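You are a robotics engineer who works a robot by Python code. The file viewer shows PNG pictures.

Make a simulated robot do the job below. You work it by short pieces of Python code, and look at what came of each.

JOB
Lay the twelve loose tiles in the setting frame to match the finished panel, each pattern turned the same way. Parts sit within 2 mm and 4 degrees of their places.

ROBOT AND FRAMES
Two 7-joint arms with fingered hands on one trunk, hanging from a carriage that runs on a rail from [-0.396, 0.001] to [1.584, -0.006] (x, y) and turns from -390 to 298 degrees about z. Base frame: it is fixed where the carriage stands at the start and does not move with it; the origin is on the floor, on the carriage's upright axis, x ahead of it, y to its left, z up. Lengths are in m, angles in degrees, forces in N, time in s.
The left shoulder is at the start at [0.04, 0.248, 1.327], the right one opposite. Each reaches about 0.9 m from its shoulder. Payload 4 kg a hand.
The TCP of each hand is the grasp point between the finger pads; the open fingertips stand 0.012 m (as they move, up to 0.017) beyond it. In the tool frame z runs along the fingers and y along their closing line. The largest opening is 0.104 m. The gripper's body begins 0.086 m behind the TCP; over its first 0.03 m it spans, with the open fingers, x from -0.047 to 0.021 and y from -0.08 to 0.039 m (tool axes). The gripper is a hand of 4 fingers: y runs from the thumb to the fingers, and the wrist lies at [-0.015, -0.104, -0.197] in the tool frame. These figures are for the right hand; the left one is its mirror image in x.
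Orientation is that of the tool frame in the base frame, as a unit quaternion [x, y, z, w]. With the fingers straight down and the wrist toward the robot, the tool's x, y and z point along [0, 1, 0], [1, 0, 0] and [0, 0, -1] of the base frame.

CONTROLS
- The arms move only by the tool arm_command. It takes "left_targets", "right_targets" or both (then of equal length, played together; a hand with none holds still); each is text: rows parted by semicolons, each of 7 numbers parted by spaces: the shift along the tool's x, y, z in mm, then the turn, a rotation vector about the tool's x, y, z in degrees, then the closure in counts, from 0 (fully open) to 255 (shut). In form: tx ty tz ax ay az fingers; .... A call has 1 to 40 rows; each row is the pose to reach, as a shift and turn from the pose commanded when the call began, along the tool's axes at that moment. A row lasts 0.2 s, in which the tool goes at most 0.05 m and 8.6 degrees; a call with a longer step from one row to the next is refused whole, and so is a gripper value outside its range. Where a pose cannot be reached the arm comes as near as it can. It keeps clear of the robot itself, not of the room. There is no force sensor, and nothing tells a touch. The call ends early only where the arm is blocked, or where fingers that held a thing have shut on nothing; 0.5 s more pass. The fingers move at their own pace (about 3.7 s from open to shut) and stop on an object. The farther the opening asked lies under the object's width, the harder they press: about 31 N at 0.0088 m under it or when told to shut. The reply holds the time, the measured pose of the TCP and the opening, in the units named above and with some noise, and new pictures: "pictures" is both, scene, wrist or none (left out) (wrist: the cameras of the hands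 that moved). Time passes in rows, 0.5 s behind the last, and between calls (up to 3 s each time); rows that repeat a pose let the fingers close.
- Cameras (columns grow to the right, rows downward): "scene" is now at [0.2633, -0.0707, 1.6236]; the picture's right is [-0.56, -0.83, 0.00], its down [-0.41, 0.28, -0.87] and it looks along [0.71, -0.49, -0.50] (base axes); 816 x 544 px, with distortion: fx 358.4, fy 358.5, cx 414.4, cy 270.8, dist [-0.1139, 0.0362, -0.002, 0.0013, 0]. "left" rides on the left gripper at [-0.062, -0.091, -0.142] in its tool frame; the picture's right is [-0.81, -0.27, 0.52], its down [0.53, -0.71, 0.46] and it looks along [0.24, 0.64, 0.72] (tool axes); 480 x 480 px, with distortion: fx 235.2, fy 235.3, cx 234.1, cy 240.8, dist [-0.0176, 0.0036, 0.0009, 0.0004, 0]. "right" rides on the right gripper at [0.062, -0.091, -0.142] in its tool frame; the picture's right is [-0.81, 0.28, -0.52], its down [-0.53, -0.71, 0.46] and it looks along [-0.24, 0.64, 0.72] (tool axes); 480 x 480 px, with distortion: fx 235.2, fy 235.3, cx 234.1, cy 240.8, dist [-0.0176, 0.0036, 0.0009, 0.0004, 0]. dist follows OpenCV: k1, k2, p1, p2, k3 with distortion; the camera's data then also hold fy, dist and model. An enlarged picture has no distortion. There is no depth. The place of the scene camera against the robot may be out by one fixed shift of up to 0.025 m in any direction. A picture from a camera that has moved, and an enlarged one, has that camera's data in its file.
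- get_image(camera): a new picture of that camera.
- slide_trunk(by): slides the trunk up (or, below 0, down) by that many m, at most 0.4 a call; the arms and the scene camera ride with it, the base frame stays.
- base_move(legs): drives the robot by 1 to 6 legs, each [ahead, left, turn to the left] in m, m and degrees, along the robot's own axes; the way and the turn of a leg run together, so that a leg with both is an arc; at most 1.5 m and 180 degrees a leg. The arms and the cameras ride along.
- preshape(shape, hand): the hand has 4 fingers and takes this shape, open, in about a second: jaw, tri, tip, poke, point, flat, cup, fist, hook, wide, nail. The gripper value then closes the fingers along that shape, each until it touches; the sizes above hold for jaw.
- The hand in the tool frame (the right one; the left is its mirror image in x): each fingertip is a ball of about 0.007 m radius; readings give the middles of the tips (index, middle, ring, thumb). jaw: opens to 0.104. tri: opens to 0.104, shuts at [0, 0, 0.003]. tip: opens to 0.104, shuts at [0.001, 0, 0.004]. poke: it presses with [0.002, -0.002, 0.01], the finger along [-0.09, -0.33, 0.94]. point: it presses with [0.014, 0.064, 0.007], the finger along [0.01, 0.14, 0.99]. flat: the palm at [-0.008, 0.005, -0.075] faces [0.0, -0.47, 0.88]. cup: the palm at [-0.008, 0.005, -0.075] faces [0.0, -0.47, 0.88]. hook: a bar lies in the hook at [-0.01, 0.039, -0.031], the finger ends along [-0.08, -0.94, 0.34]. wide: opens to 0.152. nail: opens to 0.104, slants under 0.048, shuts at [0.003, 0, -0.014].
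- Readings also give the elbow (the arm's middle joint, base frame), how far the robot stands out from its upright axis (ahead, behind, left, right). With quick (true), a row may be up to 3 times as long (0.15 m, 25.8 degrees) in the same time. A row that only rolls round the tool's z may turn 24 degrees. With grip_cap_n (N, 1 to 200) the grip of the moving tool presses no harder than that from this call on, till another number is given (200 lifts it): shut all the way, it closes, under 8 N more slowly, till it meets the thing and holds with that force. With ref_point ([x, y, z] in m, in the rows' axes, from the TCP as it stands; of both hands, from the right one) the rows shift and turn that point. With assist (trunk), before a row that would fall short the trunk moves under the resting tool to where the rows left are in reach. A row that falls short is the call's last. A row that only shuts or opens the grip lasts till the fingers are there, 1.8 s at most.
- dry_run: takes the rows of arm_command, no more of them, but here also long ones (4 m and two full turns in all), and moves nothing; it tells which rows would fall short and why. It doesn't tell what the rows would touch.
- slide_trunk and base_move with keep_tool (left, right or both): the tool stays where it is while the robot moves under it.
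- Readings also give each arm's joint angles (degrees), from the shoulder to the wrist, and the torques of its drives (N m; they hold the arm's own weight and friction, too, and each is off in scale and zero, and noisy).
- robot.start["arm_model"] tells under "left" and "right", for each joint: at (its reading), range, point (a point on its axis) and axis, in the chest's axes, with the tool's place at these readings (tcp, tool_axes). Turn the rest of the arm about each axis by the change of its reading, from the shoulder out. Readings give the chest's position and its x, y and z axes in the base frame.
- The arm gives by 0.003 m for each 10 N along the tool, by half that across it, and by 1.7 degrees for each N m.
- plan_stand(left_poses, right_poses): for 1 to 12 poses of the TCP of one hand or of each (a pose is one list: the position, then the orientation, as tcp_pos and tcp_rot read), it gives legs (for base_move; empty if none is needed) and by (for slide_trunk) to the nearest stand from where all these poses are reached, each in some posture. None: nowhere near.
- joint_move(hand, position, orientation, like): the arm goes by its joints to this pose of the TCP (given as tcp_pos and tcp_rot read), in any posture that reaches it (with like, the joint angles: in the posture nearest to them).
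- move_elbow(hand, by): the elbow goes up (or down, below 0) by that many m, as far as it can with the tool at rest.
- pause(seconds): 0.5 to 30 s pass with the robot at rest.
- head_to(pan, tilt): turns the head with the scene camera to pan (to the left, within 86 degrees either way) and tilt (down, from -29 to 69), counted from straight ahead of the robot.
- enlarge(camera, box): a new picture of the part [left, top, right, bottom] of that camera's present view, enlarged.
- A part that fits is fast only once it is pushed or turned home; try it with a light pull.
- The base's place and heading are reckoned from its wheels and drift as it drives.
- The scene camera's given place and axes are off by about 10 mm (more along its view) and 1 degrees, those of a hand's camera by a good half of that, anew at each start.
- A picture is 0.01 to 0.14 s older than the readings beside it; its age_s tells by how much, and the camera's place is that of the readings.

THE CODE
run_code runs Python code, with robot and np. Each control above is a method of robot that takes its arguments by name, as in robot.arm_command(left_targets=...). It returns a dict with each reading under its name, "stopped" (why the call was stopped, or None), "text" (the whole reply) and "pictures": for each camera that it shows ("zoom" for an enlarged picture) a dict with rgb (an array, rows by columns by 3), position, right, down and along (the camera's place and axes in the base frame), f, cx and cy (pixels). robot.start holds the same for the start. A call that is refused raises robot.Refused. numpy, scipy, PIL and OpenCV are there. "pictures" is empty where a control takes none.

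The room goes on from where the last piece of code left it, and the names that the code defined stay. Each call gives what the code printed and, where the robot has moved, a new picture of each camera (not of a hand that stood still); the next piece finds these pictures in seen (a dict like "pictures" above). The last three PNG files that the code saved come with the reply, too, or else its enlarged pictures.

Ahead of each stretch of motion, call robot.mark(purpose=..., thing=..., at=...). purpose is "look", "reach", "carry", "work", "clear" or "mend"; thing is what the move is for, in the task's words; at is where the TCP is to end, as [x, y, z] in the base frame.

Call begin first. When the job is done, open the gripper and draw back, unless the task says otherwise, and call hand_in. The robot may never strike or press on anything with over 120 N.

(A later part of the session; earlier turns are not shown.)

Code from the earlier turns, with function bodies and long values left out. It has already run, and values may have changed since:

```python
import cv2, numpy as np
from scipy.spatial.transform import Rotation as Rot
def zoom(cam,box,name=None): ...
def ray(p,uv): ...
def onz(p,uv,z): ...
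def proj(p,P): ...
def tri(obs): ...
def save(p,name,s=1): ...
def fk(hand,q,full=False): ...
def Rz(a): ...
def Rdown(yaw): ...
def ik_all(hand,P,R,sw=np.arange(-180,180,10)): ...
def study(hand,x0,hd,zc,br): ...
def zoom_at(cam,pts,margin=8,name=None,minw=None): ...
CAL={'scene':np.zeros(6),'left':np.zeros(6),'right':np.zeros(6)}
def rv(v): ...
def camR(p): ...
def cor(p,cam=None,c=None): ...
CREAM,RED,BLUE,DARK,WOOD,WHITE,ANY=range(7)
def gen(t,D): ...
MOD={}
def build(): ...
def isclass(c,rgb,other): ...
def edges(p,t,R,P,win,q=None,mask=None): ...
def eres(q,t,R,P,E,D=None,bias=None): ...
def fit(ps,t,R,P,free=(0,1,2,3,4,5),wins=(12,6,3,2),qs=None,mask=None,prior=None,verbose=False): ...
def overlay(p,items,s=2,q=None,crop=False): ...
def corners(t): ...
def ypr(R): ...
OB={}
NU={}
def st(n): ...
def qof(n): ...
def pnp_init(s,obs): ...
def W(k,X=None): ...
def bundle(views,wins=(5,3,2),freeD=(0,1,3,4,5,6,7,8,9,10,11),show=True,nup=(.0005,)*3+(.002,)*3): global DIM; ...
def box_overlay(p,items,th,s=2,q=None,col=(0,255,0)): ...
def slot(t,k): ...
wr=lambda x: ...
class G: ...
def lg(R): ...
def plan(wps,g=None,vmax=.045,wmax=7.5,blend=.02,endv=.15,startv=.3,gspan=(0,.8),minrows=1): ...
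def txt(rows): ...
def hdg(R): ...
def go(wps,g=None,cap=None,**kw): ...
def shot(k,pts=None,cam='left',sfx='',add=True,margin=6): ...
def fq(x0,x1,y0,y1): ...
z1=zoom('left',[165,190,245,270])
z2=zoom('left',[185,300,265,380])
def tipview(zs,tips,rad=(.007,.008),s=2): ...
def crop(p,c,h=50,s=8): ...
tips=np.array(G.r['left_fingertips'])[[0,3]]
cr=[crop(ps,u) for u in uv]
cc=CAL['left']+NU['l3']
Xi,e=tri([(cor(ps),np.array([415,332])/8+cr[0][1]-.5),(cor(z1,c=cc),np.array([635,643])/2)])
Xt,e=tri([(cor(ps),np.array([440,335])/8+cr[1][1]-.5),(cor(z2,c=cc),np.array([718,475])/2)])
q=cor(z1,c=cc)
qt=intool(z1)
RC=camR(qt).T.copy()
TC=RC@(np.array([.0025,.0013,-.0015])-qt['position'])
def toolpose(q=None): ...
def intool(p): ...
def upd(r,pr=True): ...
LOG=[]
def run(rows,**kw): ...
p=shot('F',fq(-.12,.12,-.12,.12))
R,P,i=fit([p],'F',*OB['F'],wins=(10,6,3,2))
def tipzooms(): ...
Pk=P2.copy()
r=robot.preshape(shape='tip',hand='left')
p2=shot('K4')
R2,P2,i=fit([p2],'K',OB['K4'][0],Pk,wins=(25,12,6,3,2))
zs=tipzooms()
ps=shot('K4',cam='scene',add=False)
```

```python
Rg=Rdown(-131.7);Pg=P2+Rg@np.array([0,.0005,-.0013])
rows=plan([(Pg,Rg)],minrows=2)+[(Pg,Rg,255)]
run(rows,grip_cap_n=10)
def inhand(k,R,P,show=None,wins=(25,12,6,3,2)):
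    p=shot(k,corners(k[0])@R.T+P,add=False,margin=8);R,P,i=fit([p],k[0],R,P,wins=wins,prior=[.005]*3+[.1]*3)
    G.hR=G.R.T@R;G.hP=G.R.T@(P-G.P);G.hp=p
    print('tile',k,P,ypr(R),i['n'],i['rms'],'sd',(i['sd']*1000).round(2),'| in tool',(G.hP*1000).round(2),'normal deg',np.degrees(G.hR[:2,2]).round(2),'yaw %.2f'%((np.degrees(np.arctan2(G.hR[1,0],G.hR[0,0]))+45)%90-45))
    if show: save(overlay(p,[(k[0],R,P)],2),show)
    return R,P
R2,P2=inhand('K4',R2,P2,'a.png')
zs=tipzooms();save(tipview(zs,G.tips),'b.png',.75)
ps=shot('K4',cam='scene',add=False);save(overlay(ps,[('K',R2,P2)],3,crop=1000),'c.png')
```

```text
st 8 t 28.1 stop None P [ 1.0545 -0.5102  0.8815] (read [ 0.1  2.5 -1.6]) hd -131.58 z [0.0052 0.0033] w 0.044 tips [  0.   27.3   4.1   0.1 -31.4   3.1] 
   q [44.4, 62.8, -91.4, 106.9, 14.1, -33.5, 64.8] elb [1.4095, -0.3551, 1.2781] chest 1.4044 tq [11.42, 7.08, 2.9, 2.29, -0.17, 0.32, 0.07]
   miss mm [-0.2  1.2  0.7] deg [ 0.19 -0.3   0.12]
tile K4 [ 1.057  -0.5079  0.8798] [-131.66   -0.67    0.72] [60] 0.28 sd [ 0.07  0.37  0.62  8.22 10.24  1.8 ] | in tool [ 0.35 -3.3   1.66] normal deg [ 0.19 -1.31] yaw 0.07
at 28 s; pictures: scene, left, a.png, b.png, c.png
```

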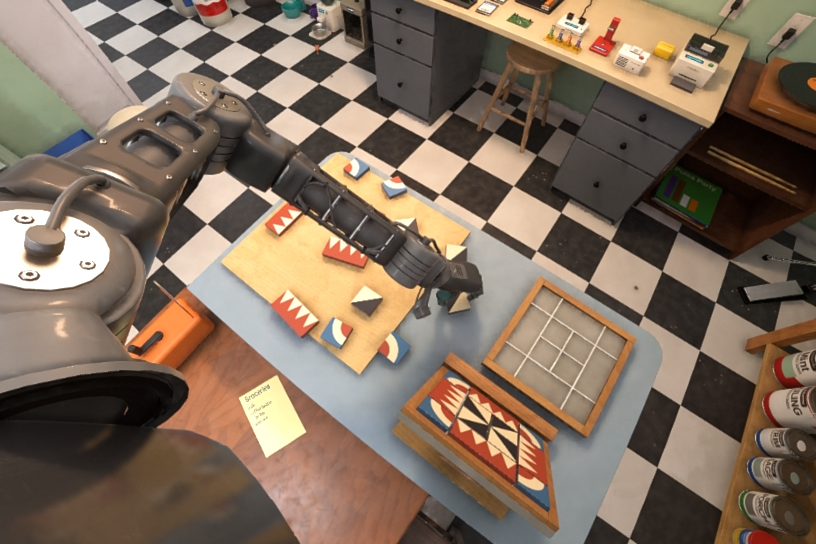

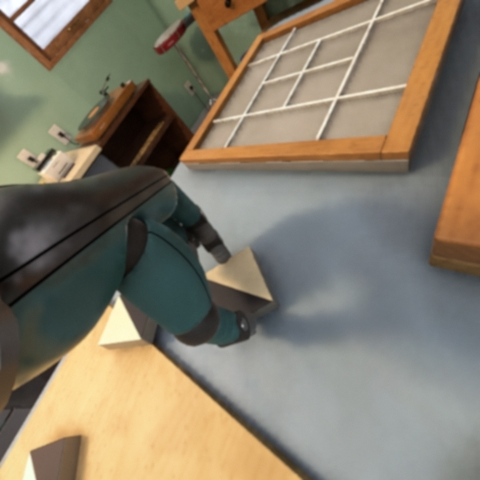

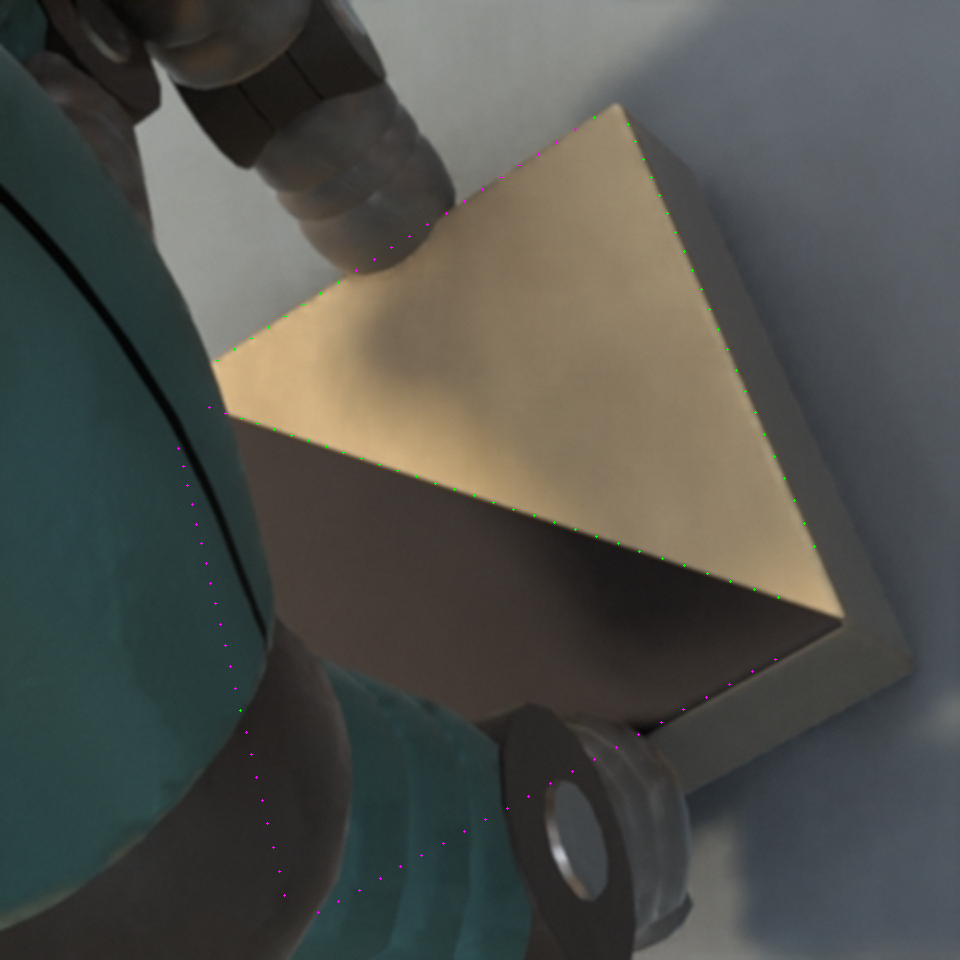

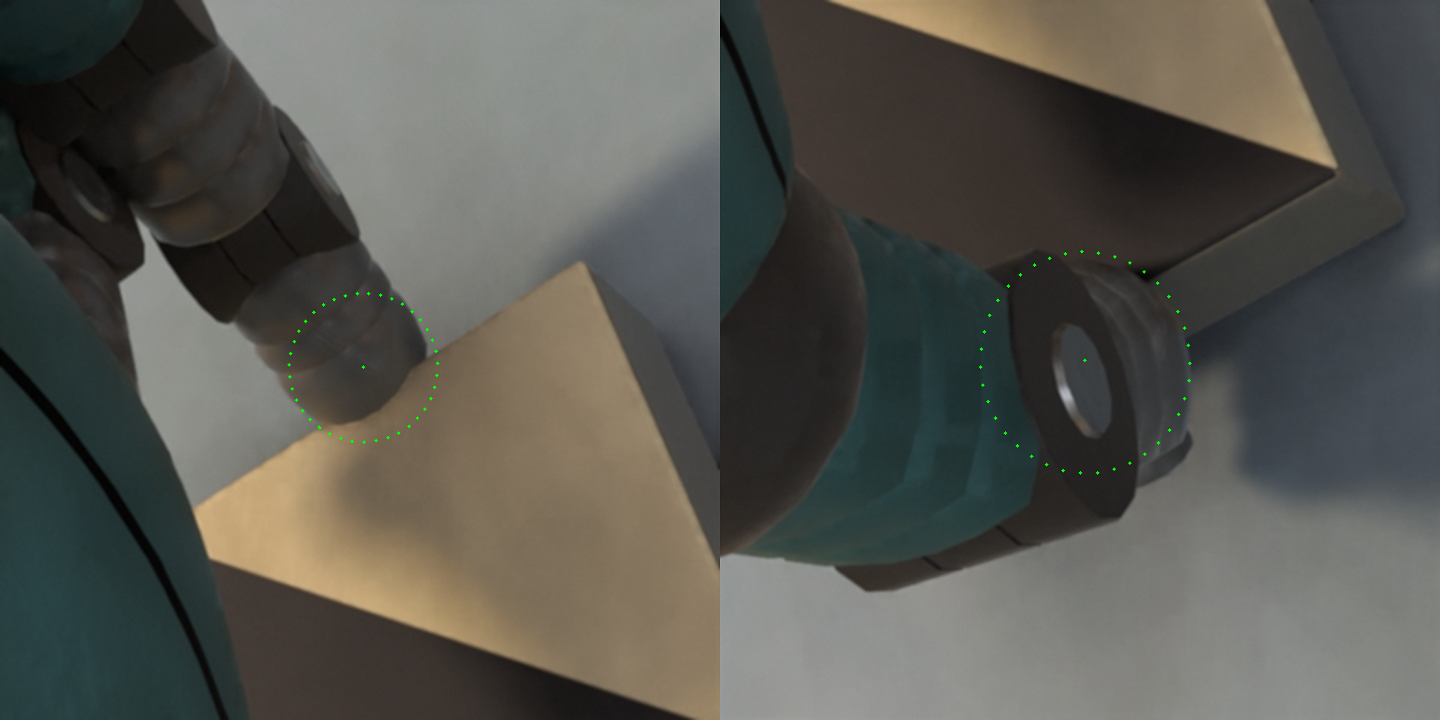

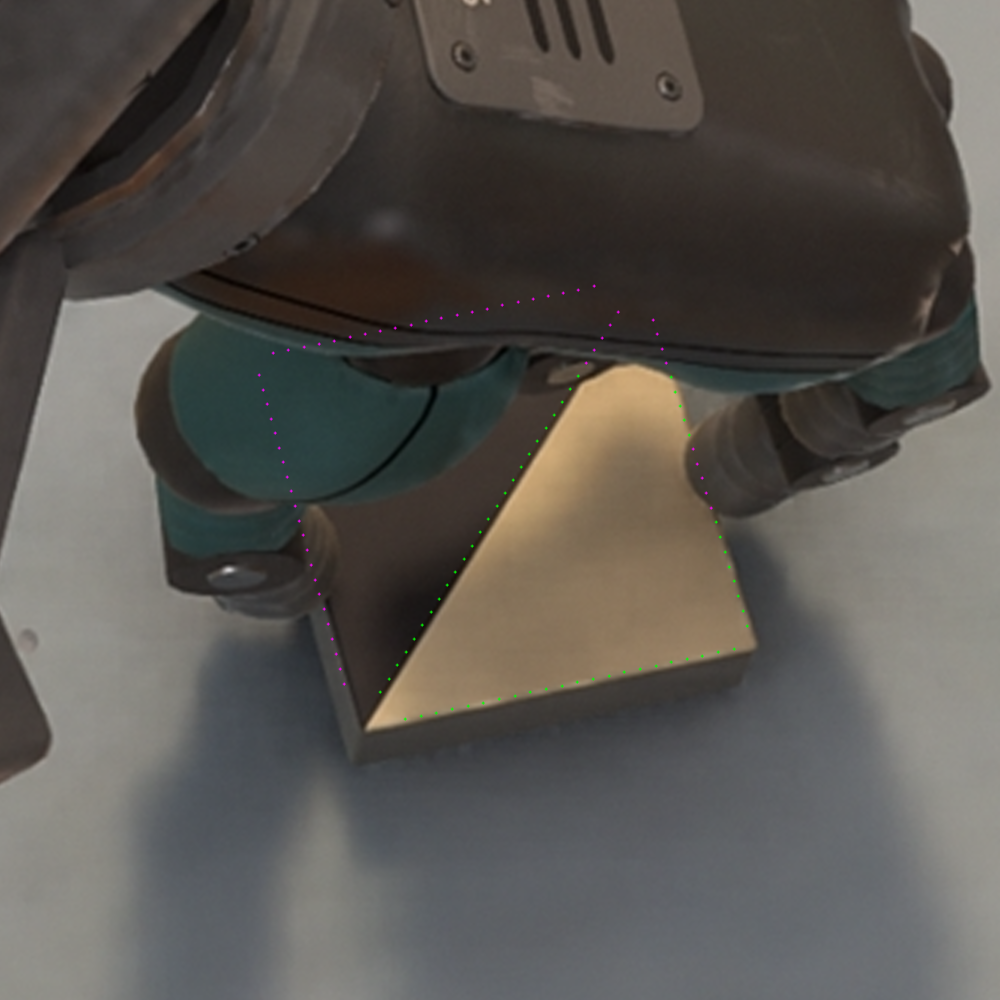

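```python
def avgzoom(cam,pts,n=6,**kw):
    ps=[zoom_at(cam,pts,**kw) for i in range(n)];p=ps[0];p['rgb']=np.mean([x['rgb'] for x in ps],0).round().astype(np.uint8);return p
zi=avgzoom('left',[G.P+G.R@G.tips[0]],minw=50);zt=avgzoom('left',[G.P+G.R@G.tips[1]],minw=50)
zs_=avgzoom('scene',[P2],minw=70)
gam=lambda im:(255*np.clip(im/200.,0,1)**.8).astype(np.uint8)
save(gam(np.hstack([zi['rgb'],zt['rgb']])),'a.png',2);save(gam(zs_['rgb']),'b.png',2)
print(zi['f'],zs_['f'])
p=shot('F',fq(-.12,.12,-.12,.12));R,P,i=fit([p],'F',*OB['F'],wins=(10,6,3,2));print(P-OB['F'][1],ypr(R),i['n'],i['rms'])
```

```text
2257.2 4097.1
[0.0004 0.0013 0.0026] [-1.66  0.05  0.05] [381] 0.33
at 28 s; pictures: a.png, b.png
```

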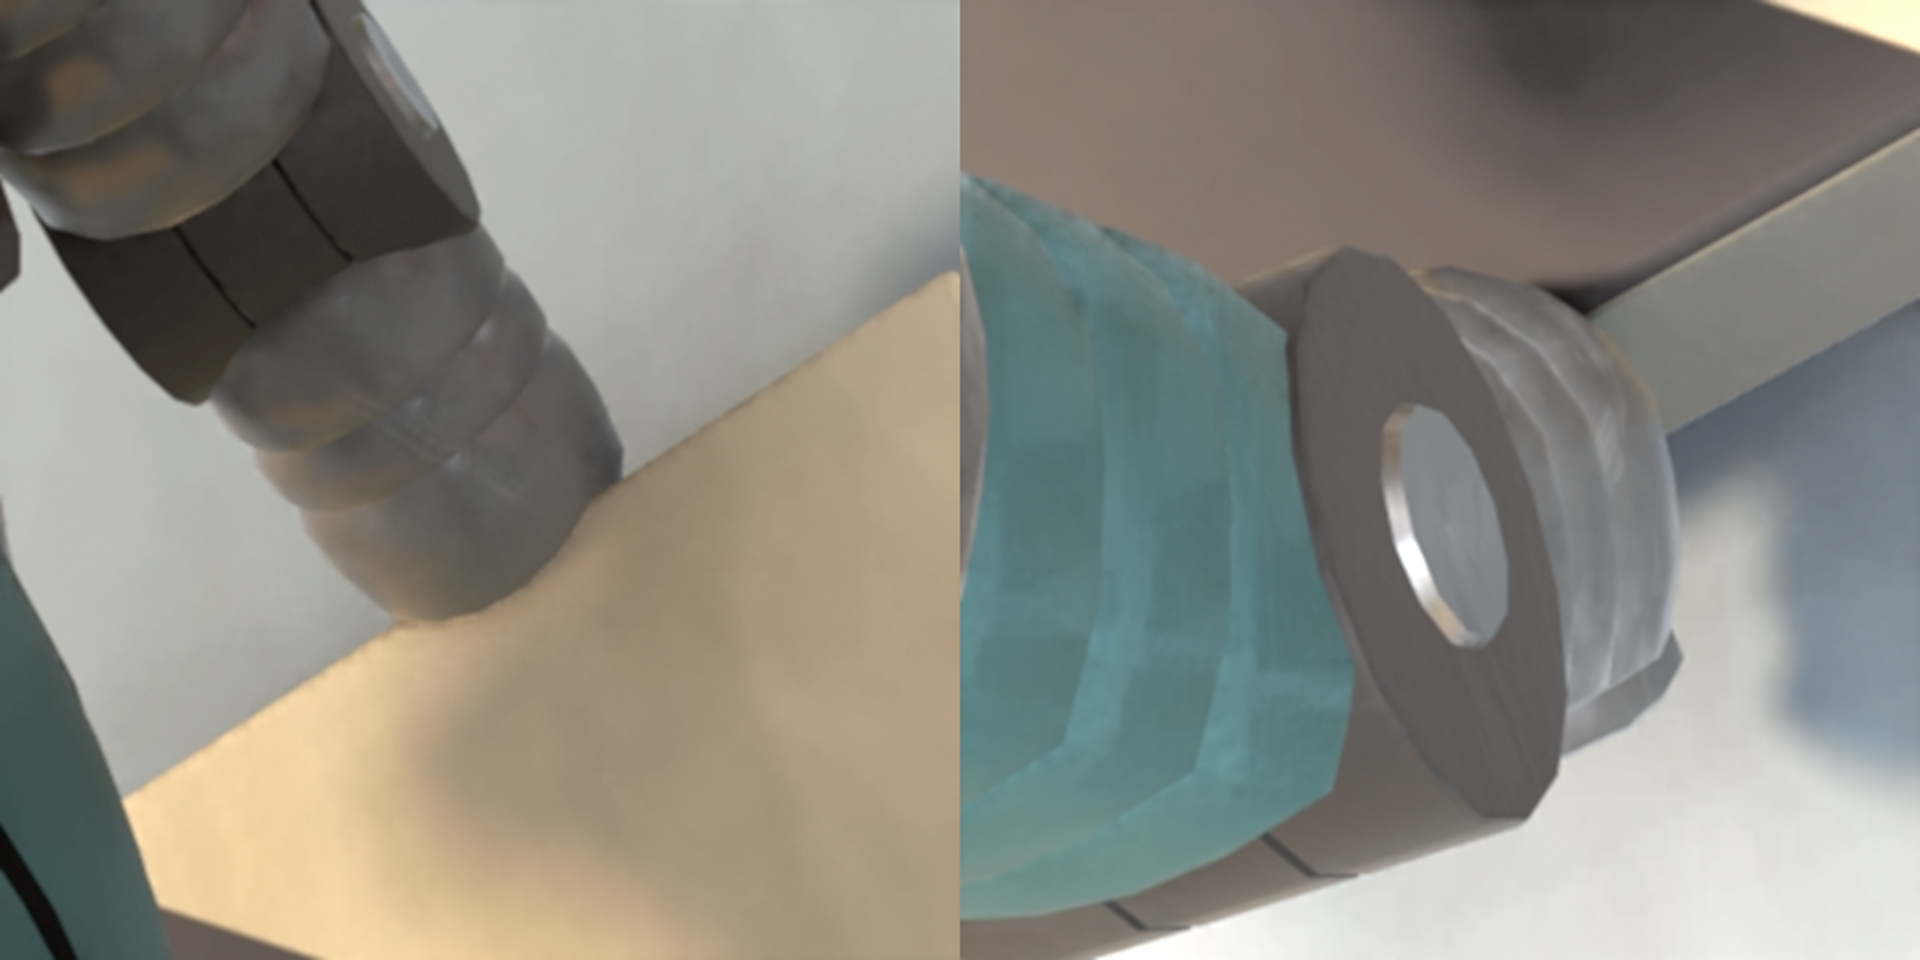

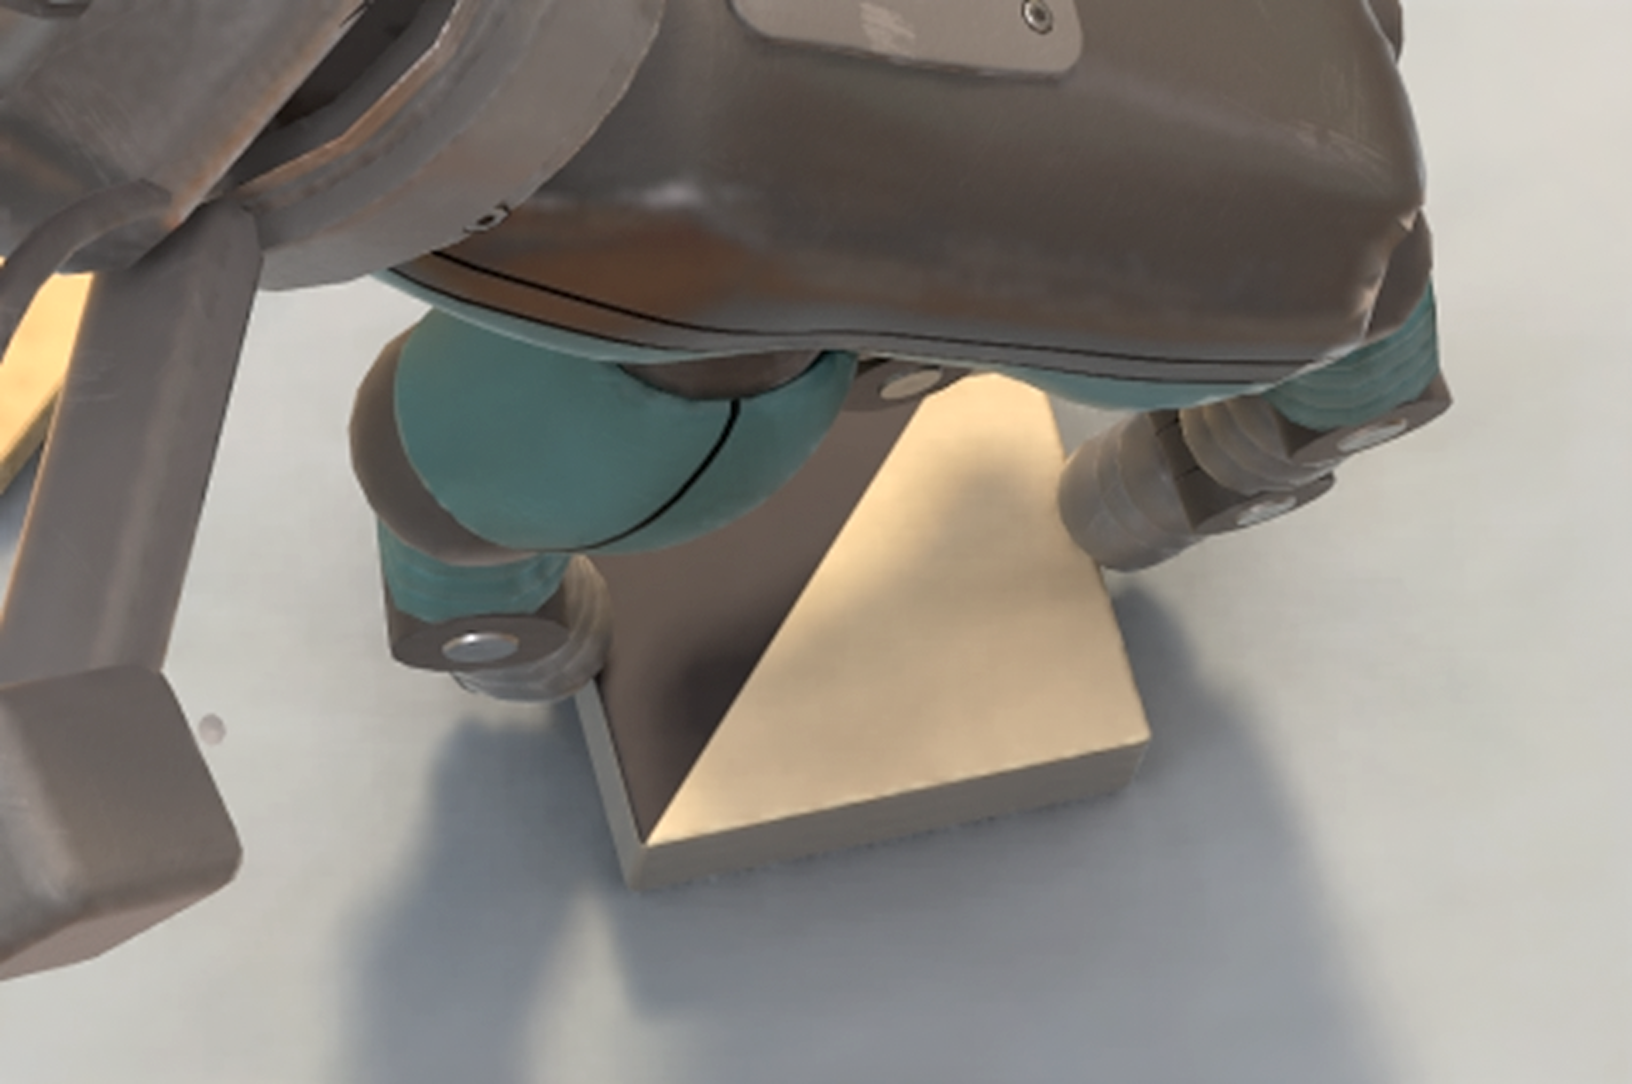

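```python
Rs,Ps=slot('K',2)
robot.mark(purpose='carry',thing='black and cream tile',at=Ps.tolist())
go([(G.P+[0,0,.035],G.R)],vmax=.012)
R2,P2=inhand('K4',G.R@G.hR,G.P+G.R@G.hP,'a.png')
p=shot('F',fq(-.12,.12,-.12,.12));R,P,i=fit([p],'F',*OB['F'],wins=(10,6,3,2));print(P-OB['F'][1],ypr(R),i['n'],i['rms'])
```

```text
st 9 t 29.7 stop None P [ 1.055  -0.5132  0.9148] (read [-0.5  3.9 -3.4]) hd -131.57 z [0.0005 0.0071] w 0.0368 tips [  0.3  22.4   2.1   0.6 -27.9   2.9] 
   q [47.3, 66.1, -91.0, 111.8, 19.5, -35.4, 61.3] elb [1.419, -0.3496, 1.2982] chest 1.4044 tq [11.93, 7.63, 3.47, 2.56, -0.1, 0.5, 0.0]
   miss mm [ 0.5 -3.  -1.7] deg [0.22 0.27 0.02]
tile K4 [ 1.0602 -0.5093  0.9085] [-132.44  -10.8    -2.16] [53] 0.25 sd [ 0.07  0.49  0.86 21.19 19.69  3.48] | in tool [ 1.39 -6.33  6.38] normal deg [-8.96 -6.94] yaw 1.61
[ 0.0001 -0.0005  0.0019] [-1.64 -0.05  0.02] [450] 0.28
at 30 s; pictures: scene, left, a.png
```

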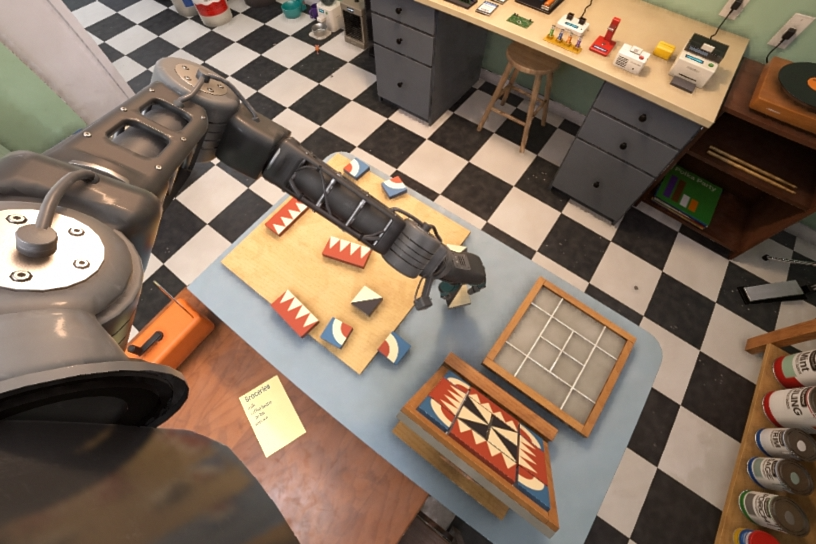

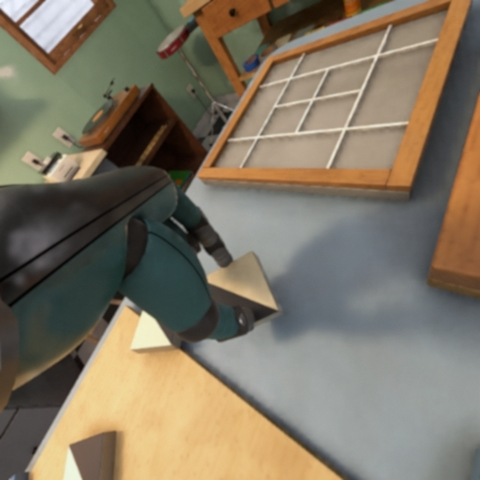

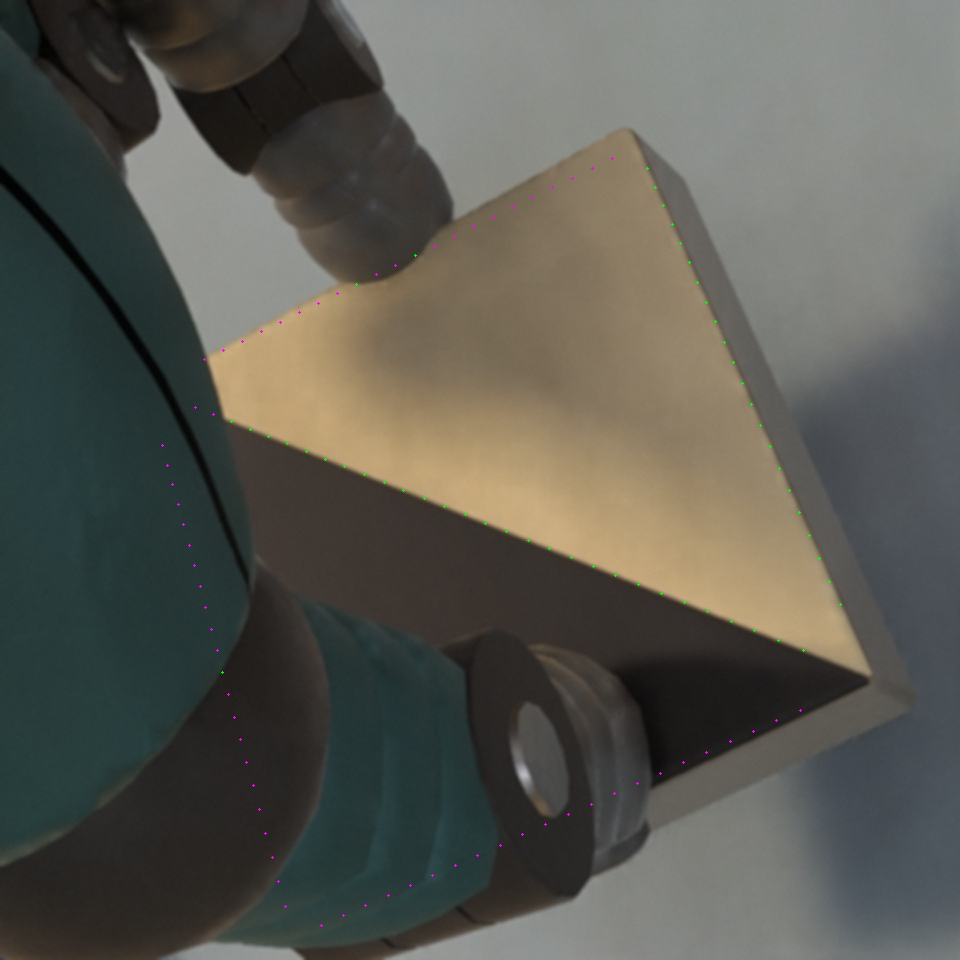

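```python
_ic=isclass
def isclass(c,rgb,other):
    if c==CREAM:
        r,g,b=[rgb[...,i]+1. for i in range(3)];ro,go_,bo=[other[...,i]+1. for i in range(3)]
        return (g/r>.76)&(g/r<1.08)&(b/r>.5)&(b/r<.92)&(r>85)&((g+b>1.13*(go_+bo))|(bo/ro>b/r+.1))
    if c==WHITE:
        r,g,b=[rgb[...,i]+1. for i in range(3)]
        return (g/r>.82)&(b/r>.68)&(r>80)&(g+b>1.2*(other[...,1]+other[...,2]+2))
    return _ic(c,rgb,other)
# let the dark edges count also where the lighter side face shows
MOD['K']['vis'][:]=0
R2,P2=inhand('K4',R2,P2,'a.png')
zt=avgzoom('left',[G.P+G.R@G.tips[1]],minw=50)
zs_=avgzoom('scene',[P2],minw=70);save(gam(zt['rgb']),'b.png',2);save(overlay(zs_,[('K',R2,P2)]),'c.png')
```

```text
tile K4 [ 1.0604 -0.5077  0.9105] [-133.88   -9.11    4.79] [75] 0.4 sd [ 0.06  0.31  0.59 11.13 10.36  3.08] | in tool [ 0.42 -7.63  4.39] normal deg [ -2.73 -10.24] yaw 2.22
at 30 s; pictures: a.png, b.png, c.png
```

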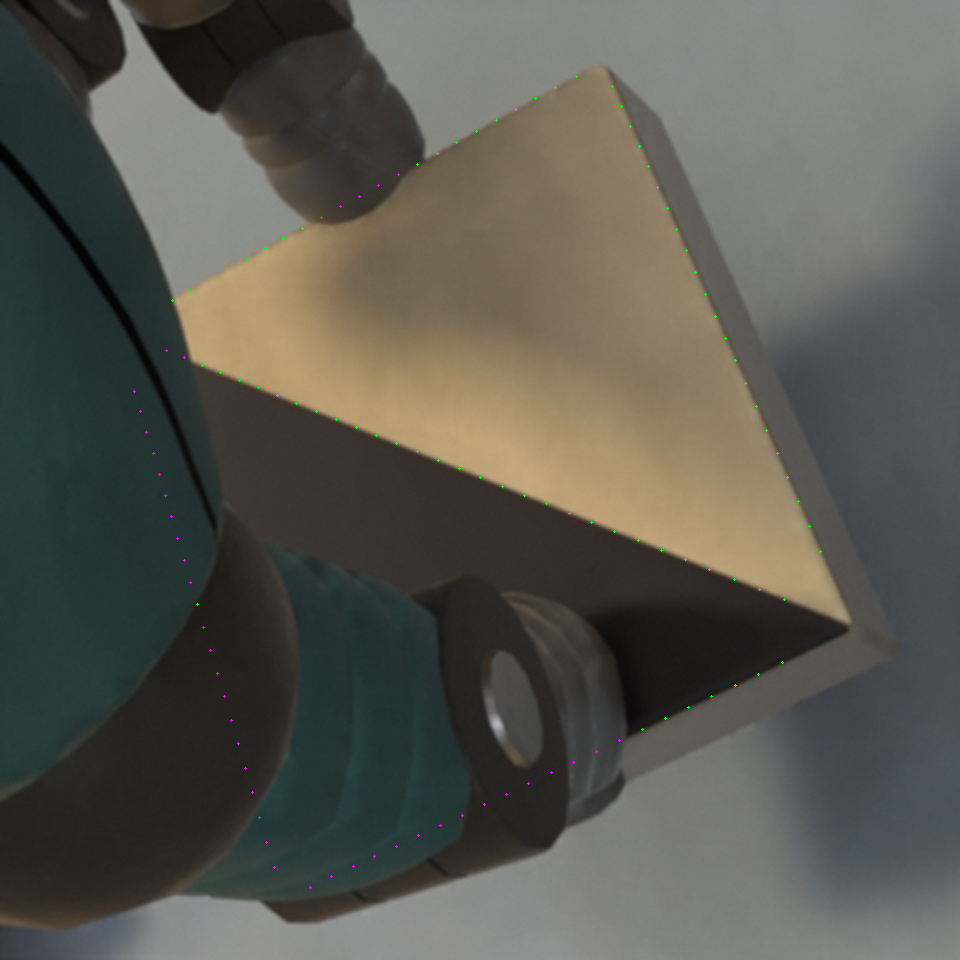

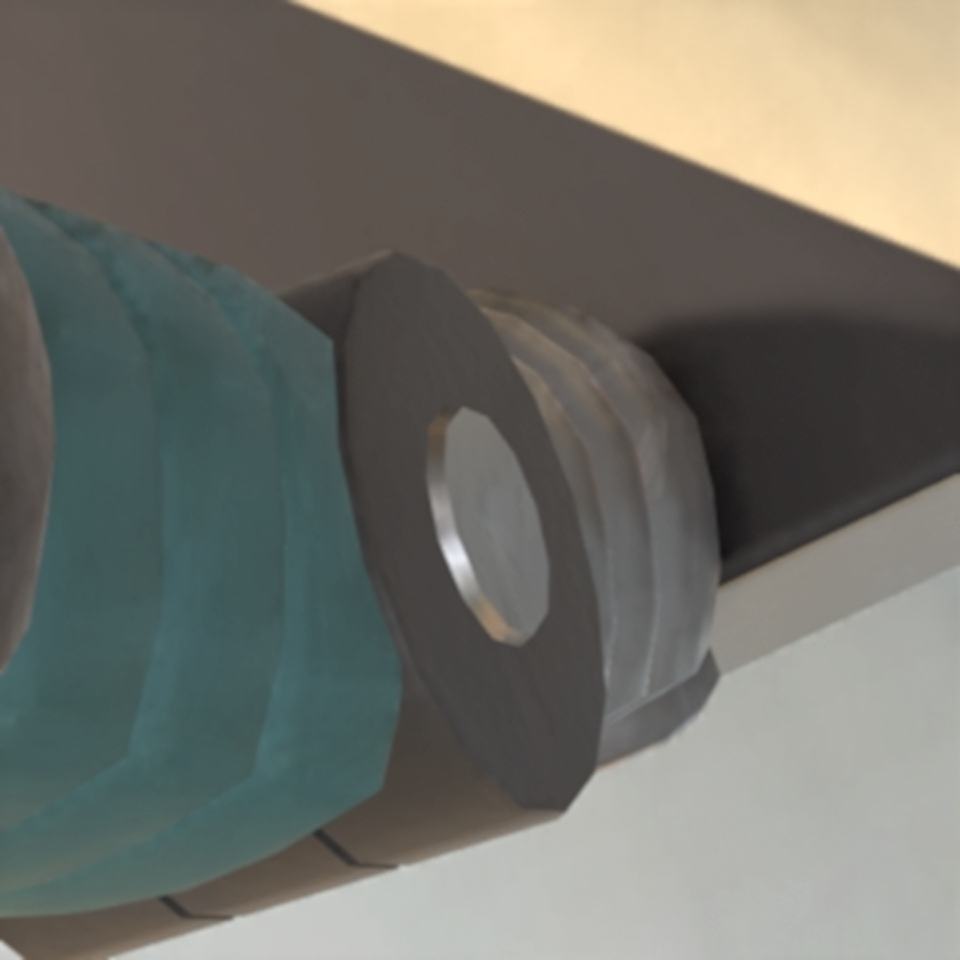

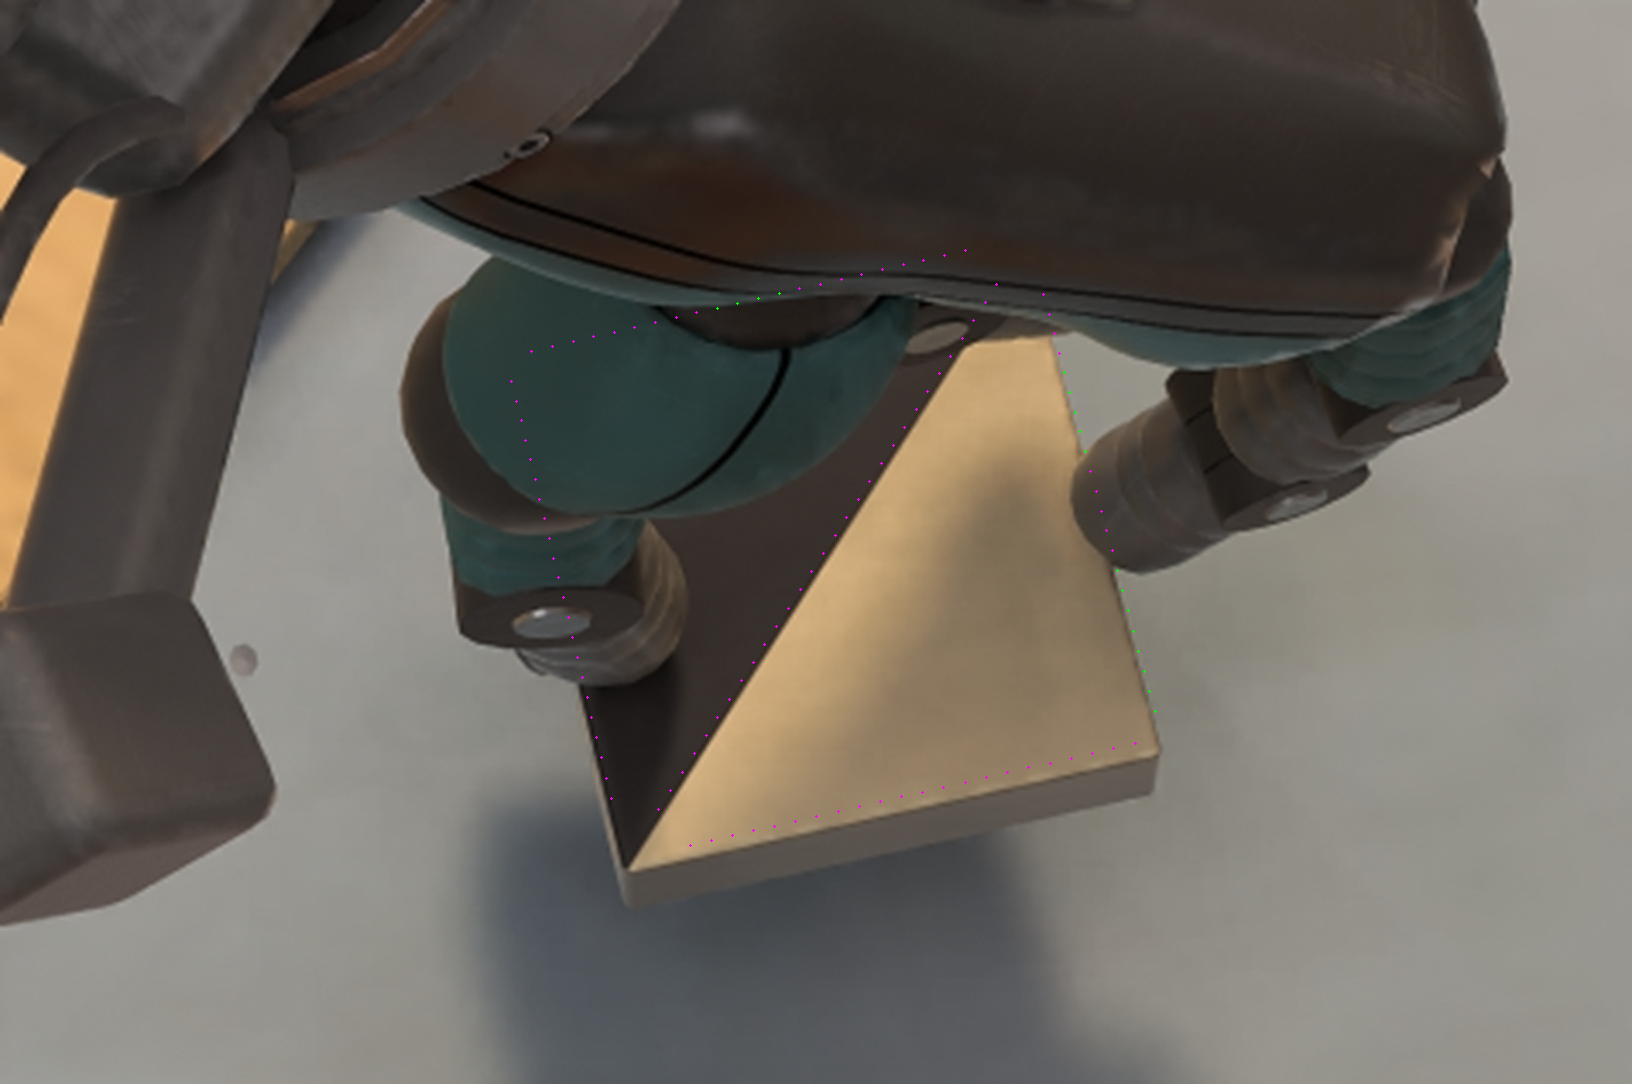

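```python
def register(wide=True,show=None,keep=True,mask=None):
    """correct the hand camera's pose by the frame; sets G.c and G.R,G.P"""
    ps=[shot('F',fq(-.12,.12,-.12,.12),add=keep)]
    R,P,i=fit(ps,'F',*OB['F'],wins=(10,6,3,2),prior=[.002]*3+[.004]*3,mask=mask)
    setreg(ps[0],R,P);print('reg',((P-OB['F'][1])*1000).round(1),ypr(R),i['n'],i['rms'],'-> P',G.P)
def setreg(p,R,P):
    q=cor(p);A=OB['F'][0]@R.T;pos=A@(q['position']-P)+OB['F'][1];Rc=A@camR(q);R0=camR(p)
    NU['l%d'%G.n]=np.r_[R0.T@(pos-p['position']),lg(R0.T@Rc)]-CAL['left']
    G.R,G.P=toolpose(qnow(p))
def qnow(p): return cor(p,c=CAL[p['cam']]+NU.get('%s%d'%(p['cam'][0],G.n),np.zeros(6)))
def inhand(k,R=None,P=None,show=None,wins=(25,12,6,3,2),free=(0,1,2,3,4,5),prior=[.005]*3+[.1]*3):
    if R is None: R,P=G.R@G.hR,G.P+G.R@G.hP
    p=shot(k,corners(k[0])@R.T+P,add=False,margin=8);R,P,i=fit([p],k[0],R,P,free=free,wins=wins,prior=prior,qs=[qnow(p)])
    G.hR=G.R.T@R;G.hP=G.R.T@(P-G.P);G.hp=p;G.hi=i
    print('tile',k,P,ypr(R),i['n'],i['rms'],'sd',(i['sd']*1000).round(2),'| in tool',(G.hP*1000).round(2),'normal deg',np.degrees(G.hR[:2,2]).round(2),'yaw %.2f'%((np.degrees(np.arctan2(G.hR[1,0],G.hR[0,0]))+45)%90-45))
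    if show: save(overlay(p,[(k[0],R,P)],2,qnow(p)),show)
    return R,P
def toolfor(R,P): Rt=R@G.hR.T;return np.array(P)-Rt@G.hP,Rt
register();R2,P2=inhand('K4',wins=(6,3,2))
Pd=np.array([P2[0],P2[1],OB['K4'][1][2]+.0005]);Rd=Rz(-132)
robot.mark(purpose='mend',thing='black and cream tile',at=Pd.tolist())
rows=plan([toolfor(Rd,Pd+[0,0,.008]),toolfor(Rd,Pd)],vmax=.012,blend=.003)
Pe,Re,_=rows[-1];rows+=[(Pe,Re,80),(Pe+[0,0,.007],Re@rv(lg(Re.T@Rdown(-132))/2),80),(Pd+[0,0,.014],Rdown(-132),80)]
run(rows)
r=robot.preshape(shape='nail',hand='left');G.g=0;upd(r)
register();R2,P2=inhand('K4',Rd,Pd,'a.png')
```

```text
reg [ 0.1 -0.5  1.9] [-1.64 -0.05  0.03] [450] 0.28 -> P [ 1.0549 -0.5126  0.913 ]
tile K4 [ 1.0603 -0.5071  0.9087] [-133.87   -8.99    4.81] [75] 0.36 sd [ 0.06  0.31  0.58 11.15 10.06  2.89] | in tool [ 0.4  -7.67  4.34] normal deg [ -2.64 -10.22] yaw 2.23
st 10 t 32.6 stop None P [ 1.0595 -0.5091  0.8949] (read [-0.1  5.1 -3. ]) hd -131.86 z [-0.0042 -0.0043] w 0.0715 tips [  0.2  43.4   4.3   0.3 -44.1   2.7] 
   q [45.1, 65.3, -91.7, 109.8, 14.0, -33.5, 65.1] elb [1.4188, -0.3493, 1.2912] chest 1.4045 tq [11.32, 7.15, 2.91, 2.07, -0.04, 0.36, 0.0]
   miss mm [-0.8 -2.   2. ] deg [-0.24  0.24  0.14]
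st 11 t 33.5 stop None P [ 1.0596 -0.509   0.8945] (read [ 0.1  5.2 -3. ]) hd -131.86 z [-0.0029 -0.0029] w 0.0913 tips [ -0.3  58.    2.   -0.2 -59.2   1.4] 
   q [45.2, 65.3, -91.7, 109.7, 14.1, -33.5, 65.0] elb [1.4188, -0.3493, 1.2912] chest 1.4045 tq [11.34, 7.1, 3.6, 2.43, -0.09, 0.31, 0.06]
reg [-0.3 -0.7  2.1] [-1.73 -0.04  0.04] [413] 0.4 -> P [ 1.0598 -0.5078  0.8927]
tile K4 [ 1.0598 -0.5054  0.8771] [-129.64   -1.33   -0.  ] [102] 0.68 sd [0.1  0.33 0.56 8.3  4.41 2.4 ] | in tool [-1.56 -1.8  15.62] normal deg [-0.9 -0.8] yaw -2.10
at 34 s; pictures: scene, left, a.png
```

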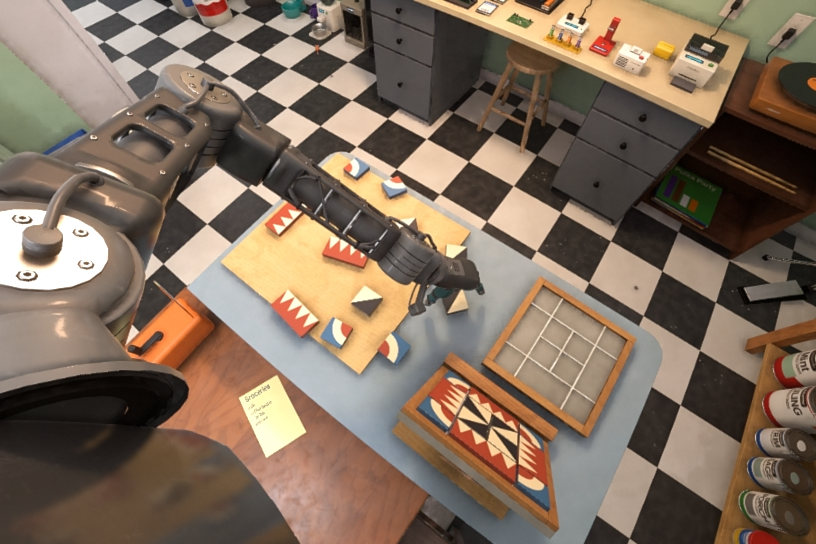

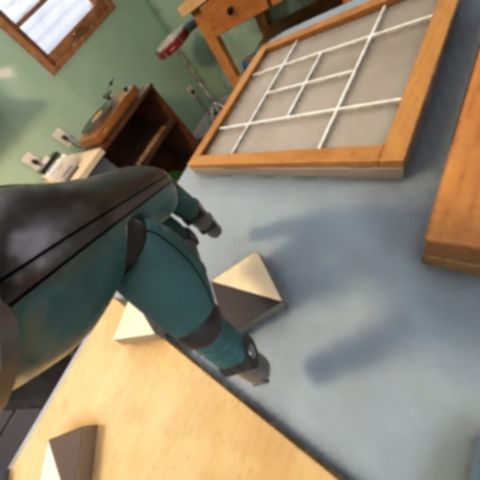

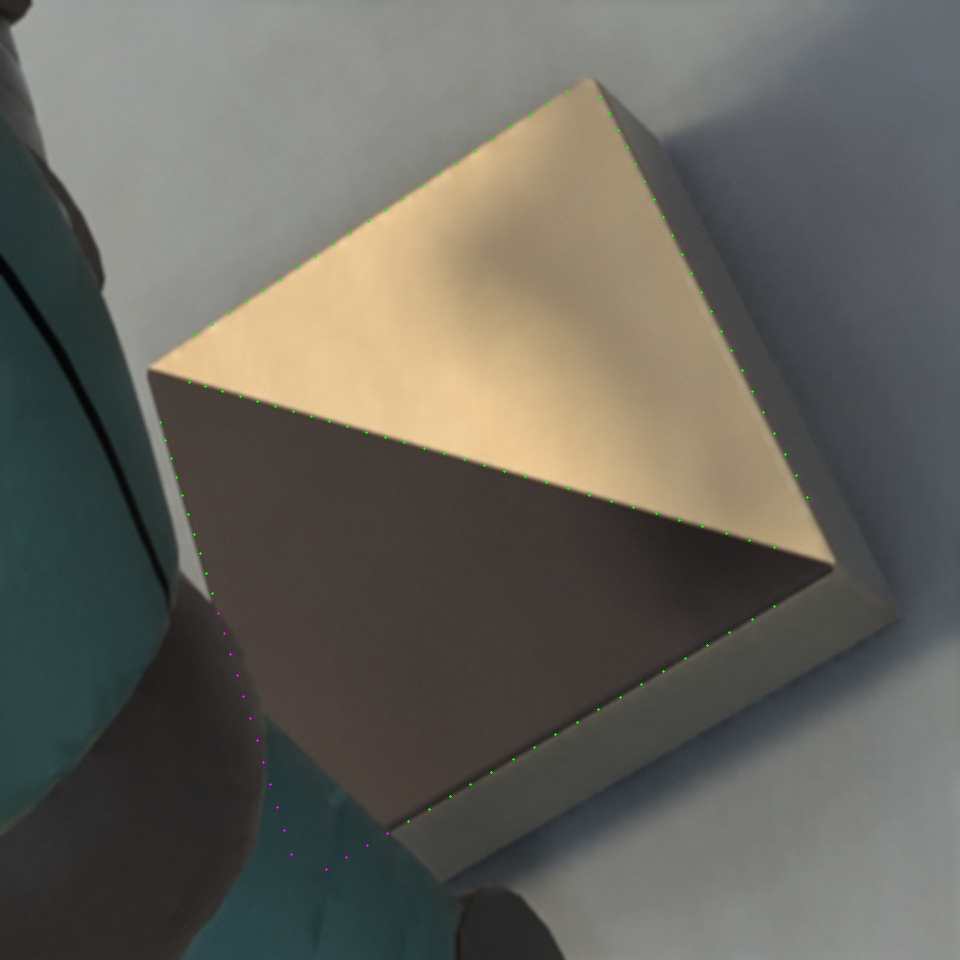

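```python
def lying(k,R,P,z=None,show=None,wins=(25,12,6,3,2)):
    P=np.array(P,float)
    if z is not None:P[2]=z
    return inhand(k,Rz(ypr(R)[0]),P,show,free=(0,1,5) if z is not None else (0,1,2,5),wins=wins)
R2,P2=lying('K4',R2,P2,OB['K4'][1][2])
robot.mark(purpose='mend',thing='black and cream tile',at=P2.tolist())
Rg=Rdown(ypr(R2)[0])
rows=plan([(P2+[0,0,.011]+Rg@[0,.001,0],Rg)],g=113,minrows=8,gspan=(0,1));run(rows)
register();R2,P2=lying('K4',R2,P2,OB['K4'][1][2],'a.png')
zs=tipzooms();save(tipview(zs,G.tips),'b.png',.75)
zs_=avgzoom('scene',[P2],minw=70);save(overlay(zs_,[('K',R2,P2)]),'c.png')
```

```text
tile K4 [ 1.0602 -0.5045  0.8784] [-129.88    0.      0.  ] [102] 0.83 sd [0.03 0.04 2.05] | in tool [-1.89 -2.71 14.23] normal deg [-0.02  0.18] yaw -1.86
st 12 t 37.9 stop None P [ 1.0597 -0.5035  0.892 ] (read [-1.   3.3 -2.6]) hd -130.15 z [-0.0022 -0.0042] w 0.0629 tips [  0.7  33.9  -3.7   0.5 -36.8  -1.8] 
   q [43.8, 64.9, -90.9, 110.1, 12.2, -35.1, 67.4] elb [1.4194, -0.35, 1.285] chest 1.4045 tq [10.77, 7.88, 3.08, 2.68, -0.2, 0.3, 0.04]
   miss mm [0.1 1.7 2.6] deg [-0.24  0.13 -0.27]
reg [0.5 0.2 2.5] [-1.56 -0.09  0.06] [406] 0.36 -> P [ 1.0592 -0.504   0.8898]
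tile K4 [ 1.06   -0.5047  0.8784] [-130.    0.    0.] [102] 0.7 sd [0.04 0.04 2.08] | in tool [ 1.02 -0.01 11.38] normal deg [0.04 0.16] yaw -0.20
at 38 s; pictures: scene, left, a.png, b.png, c.png
```

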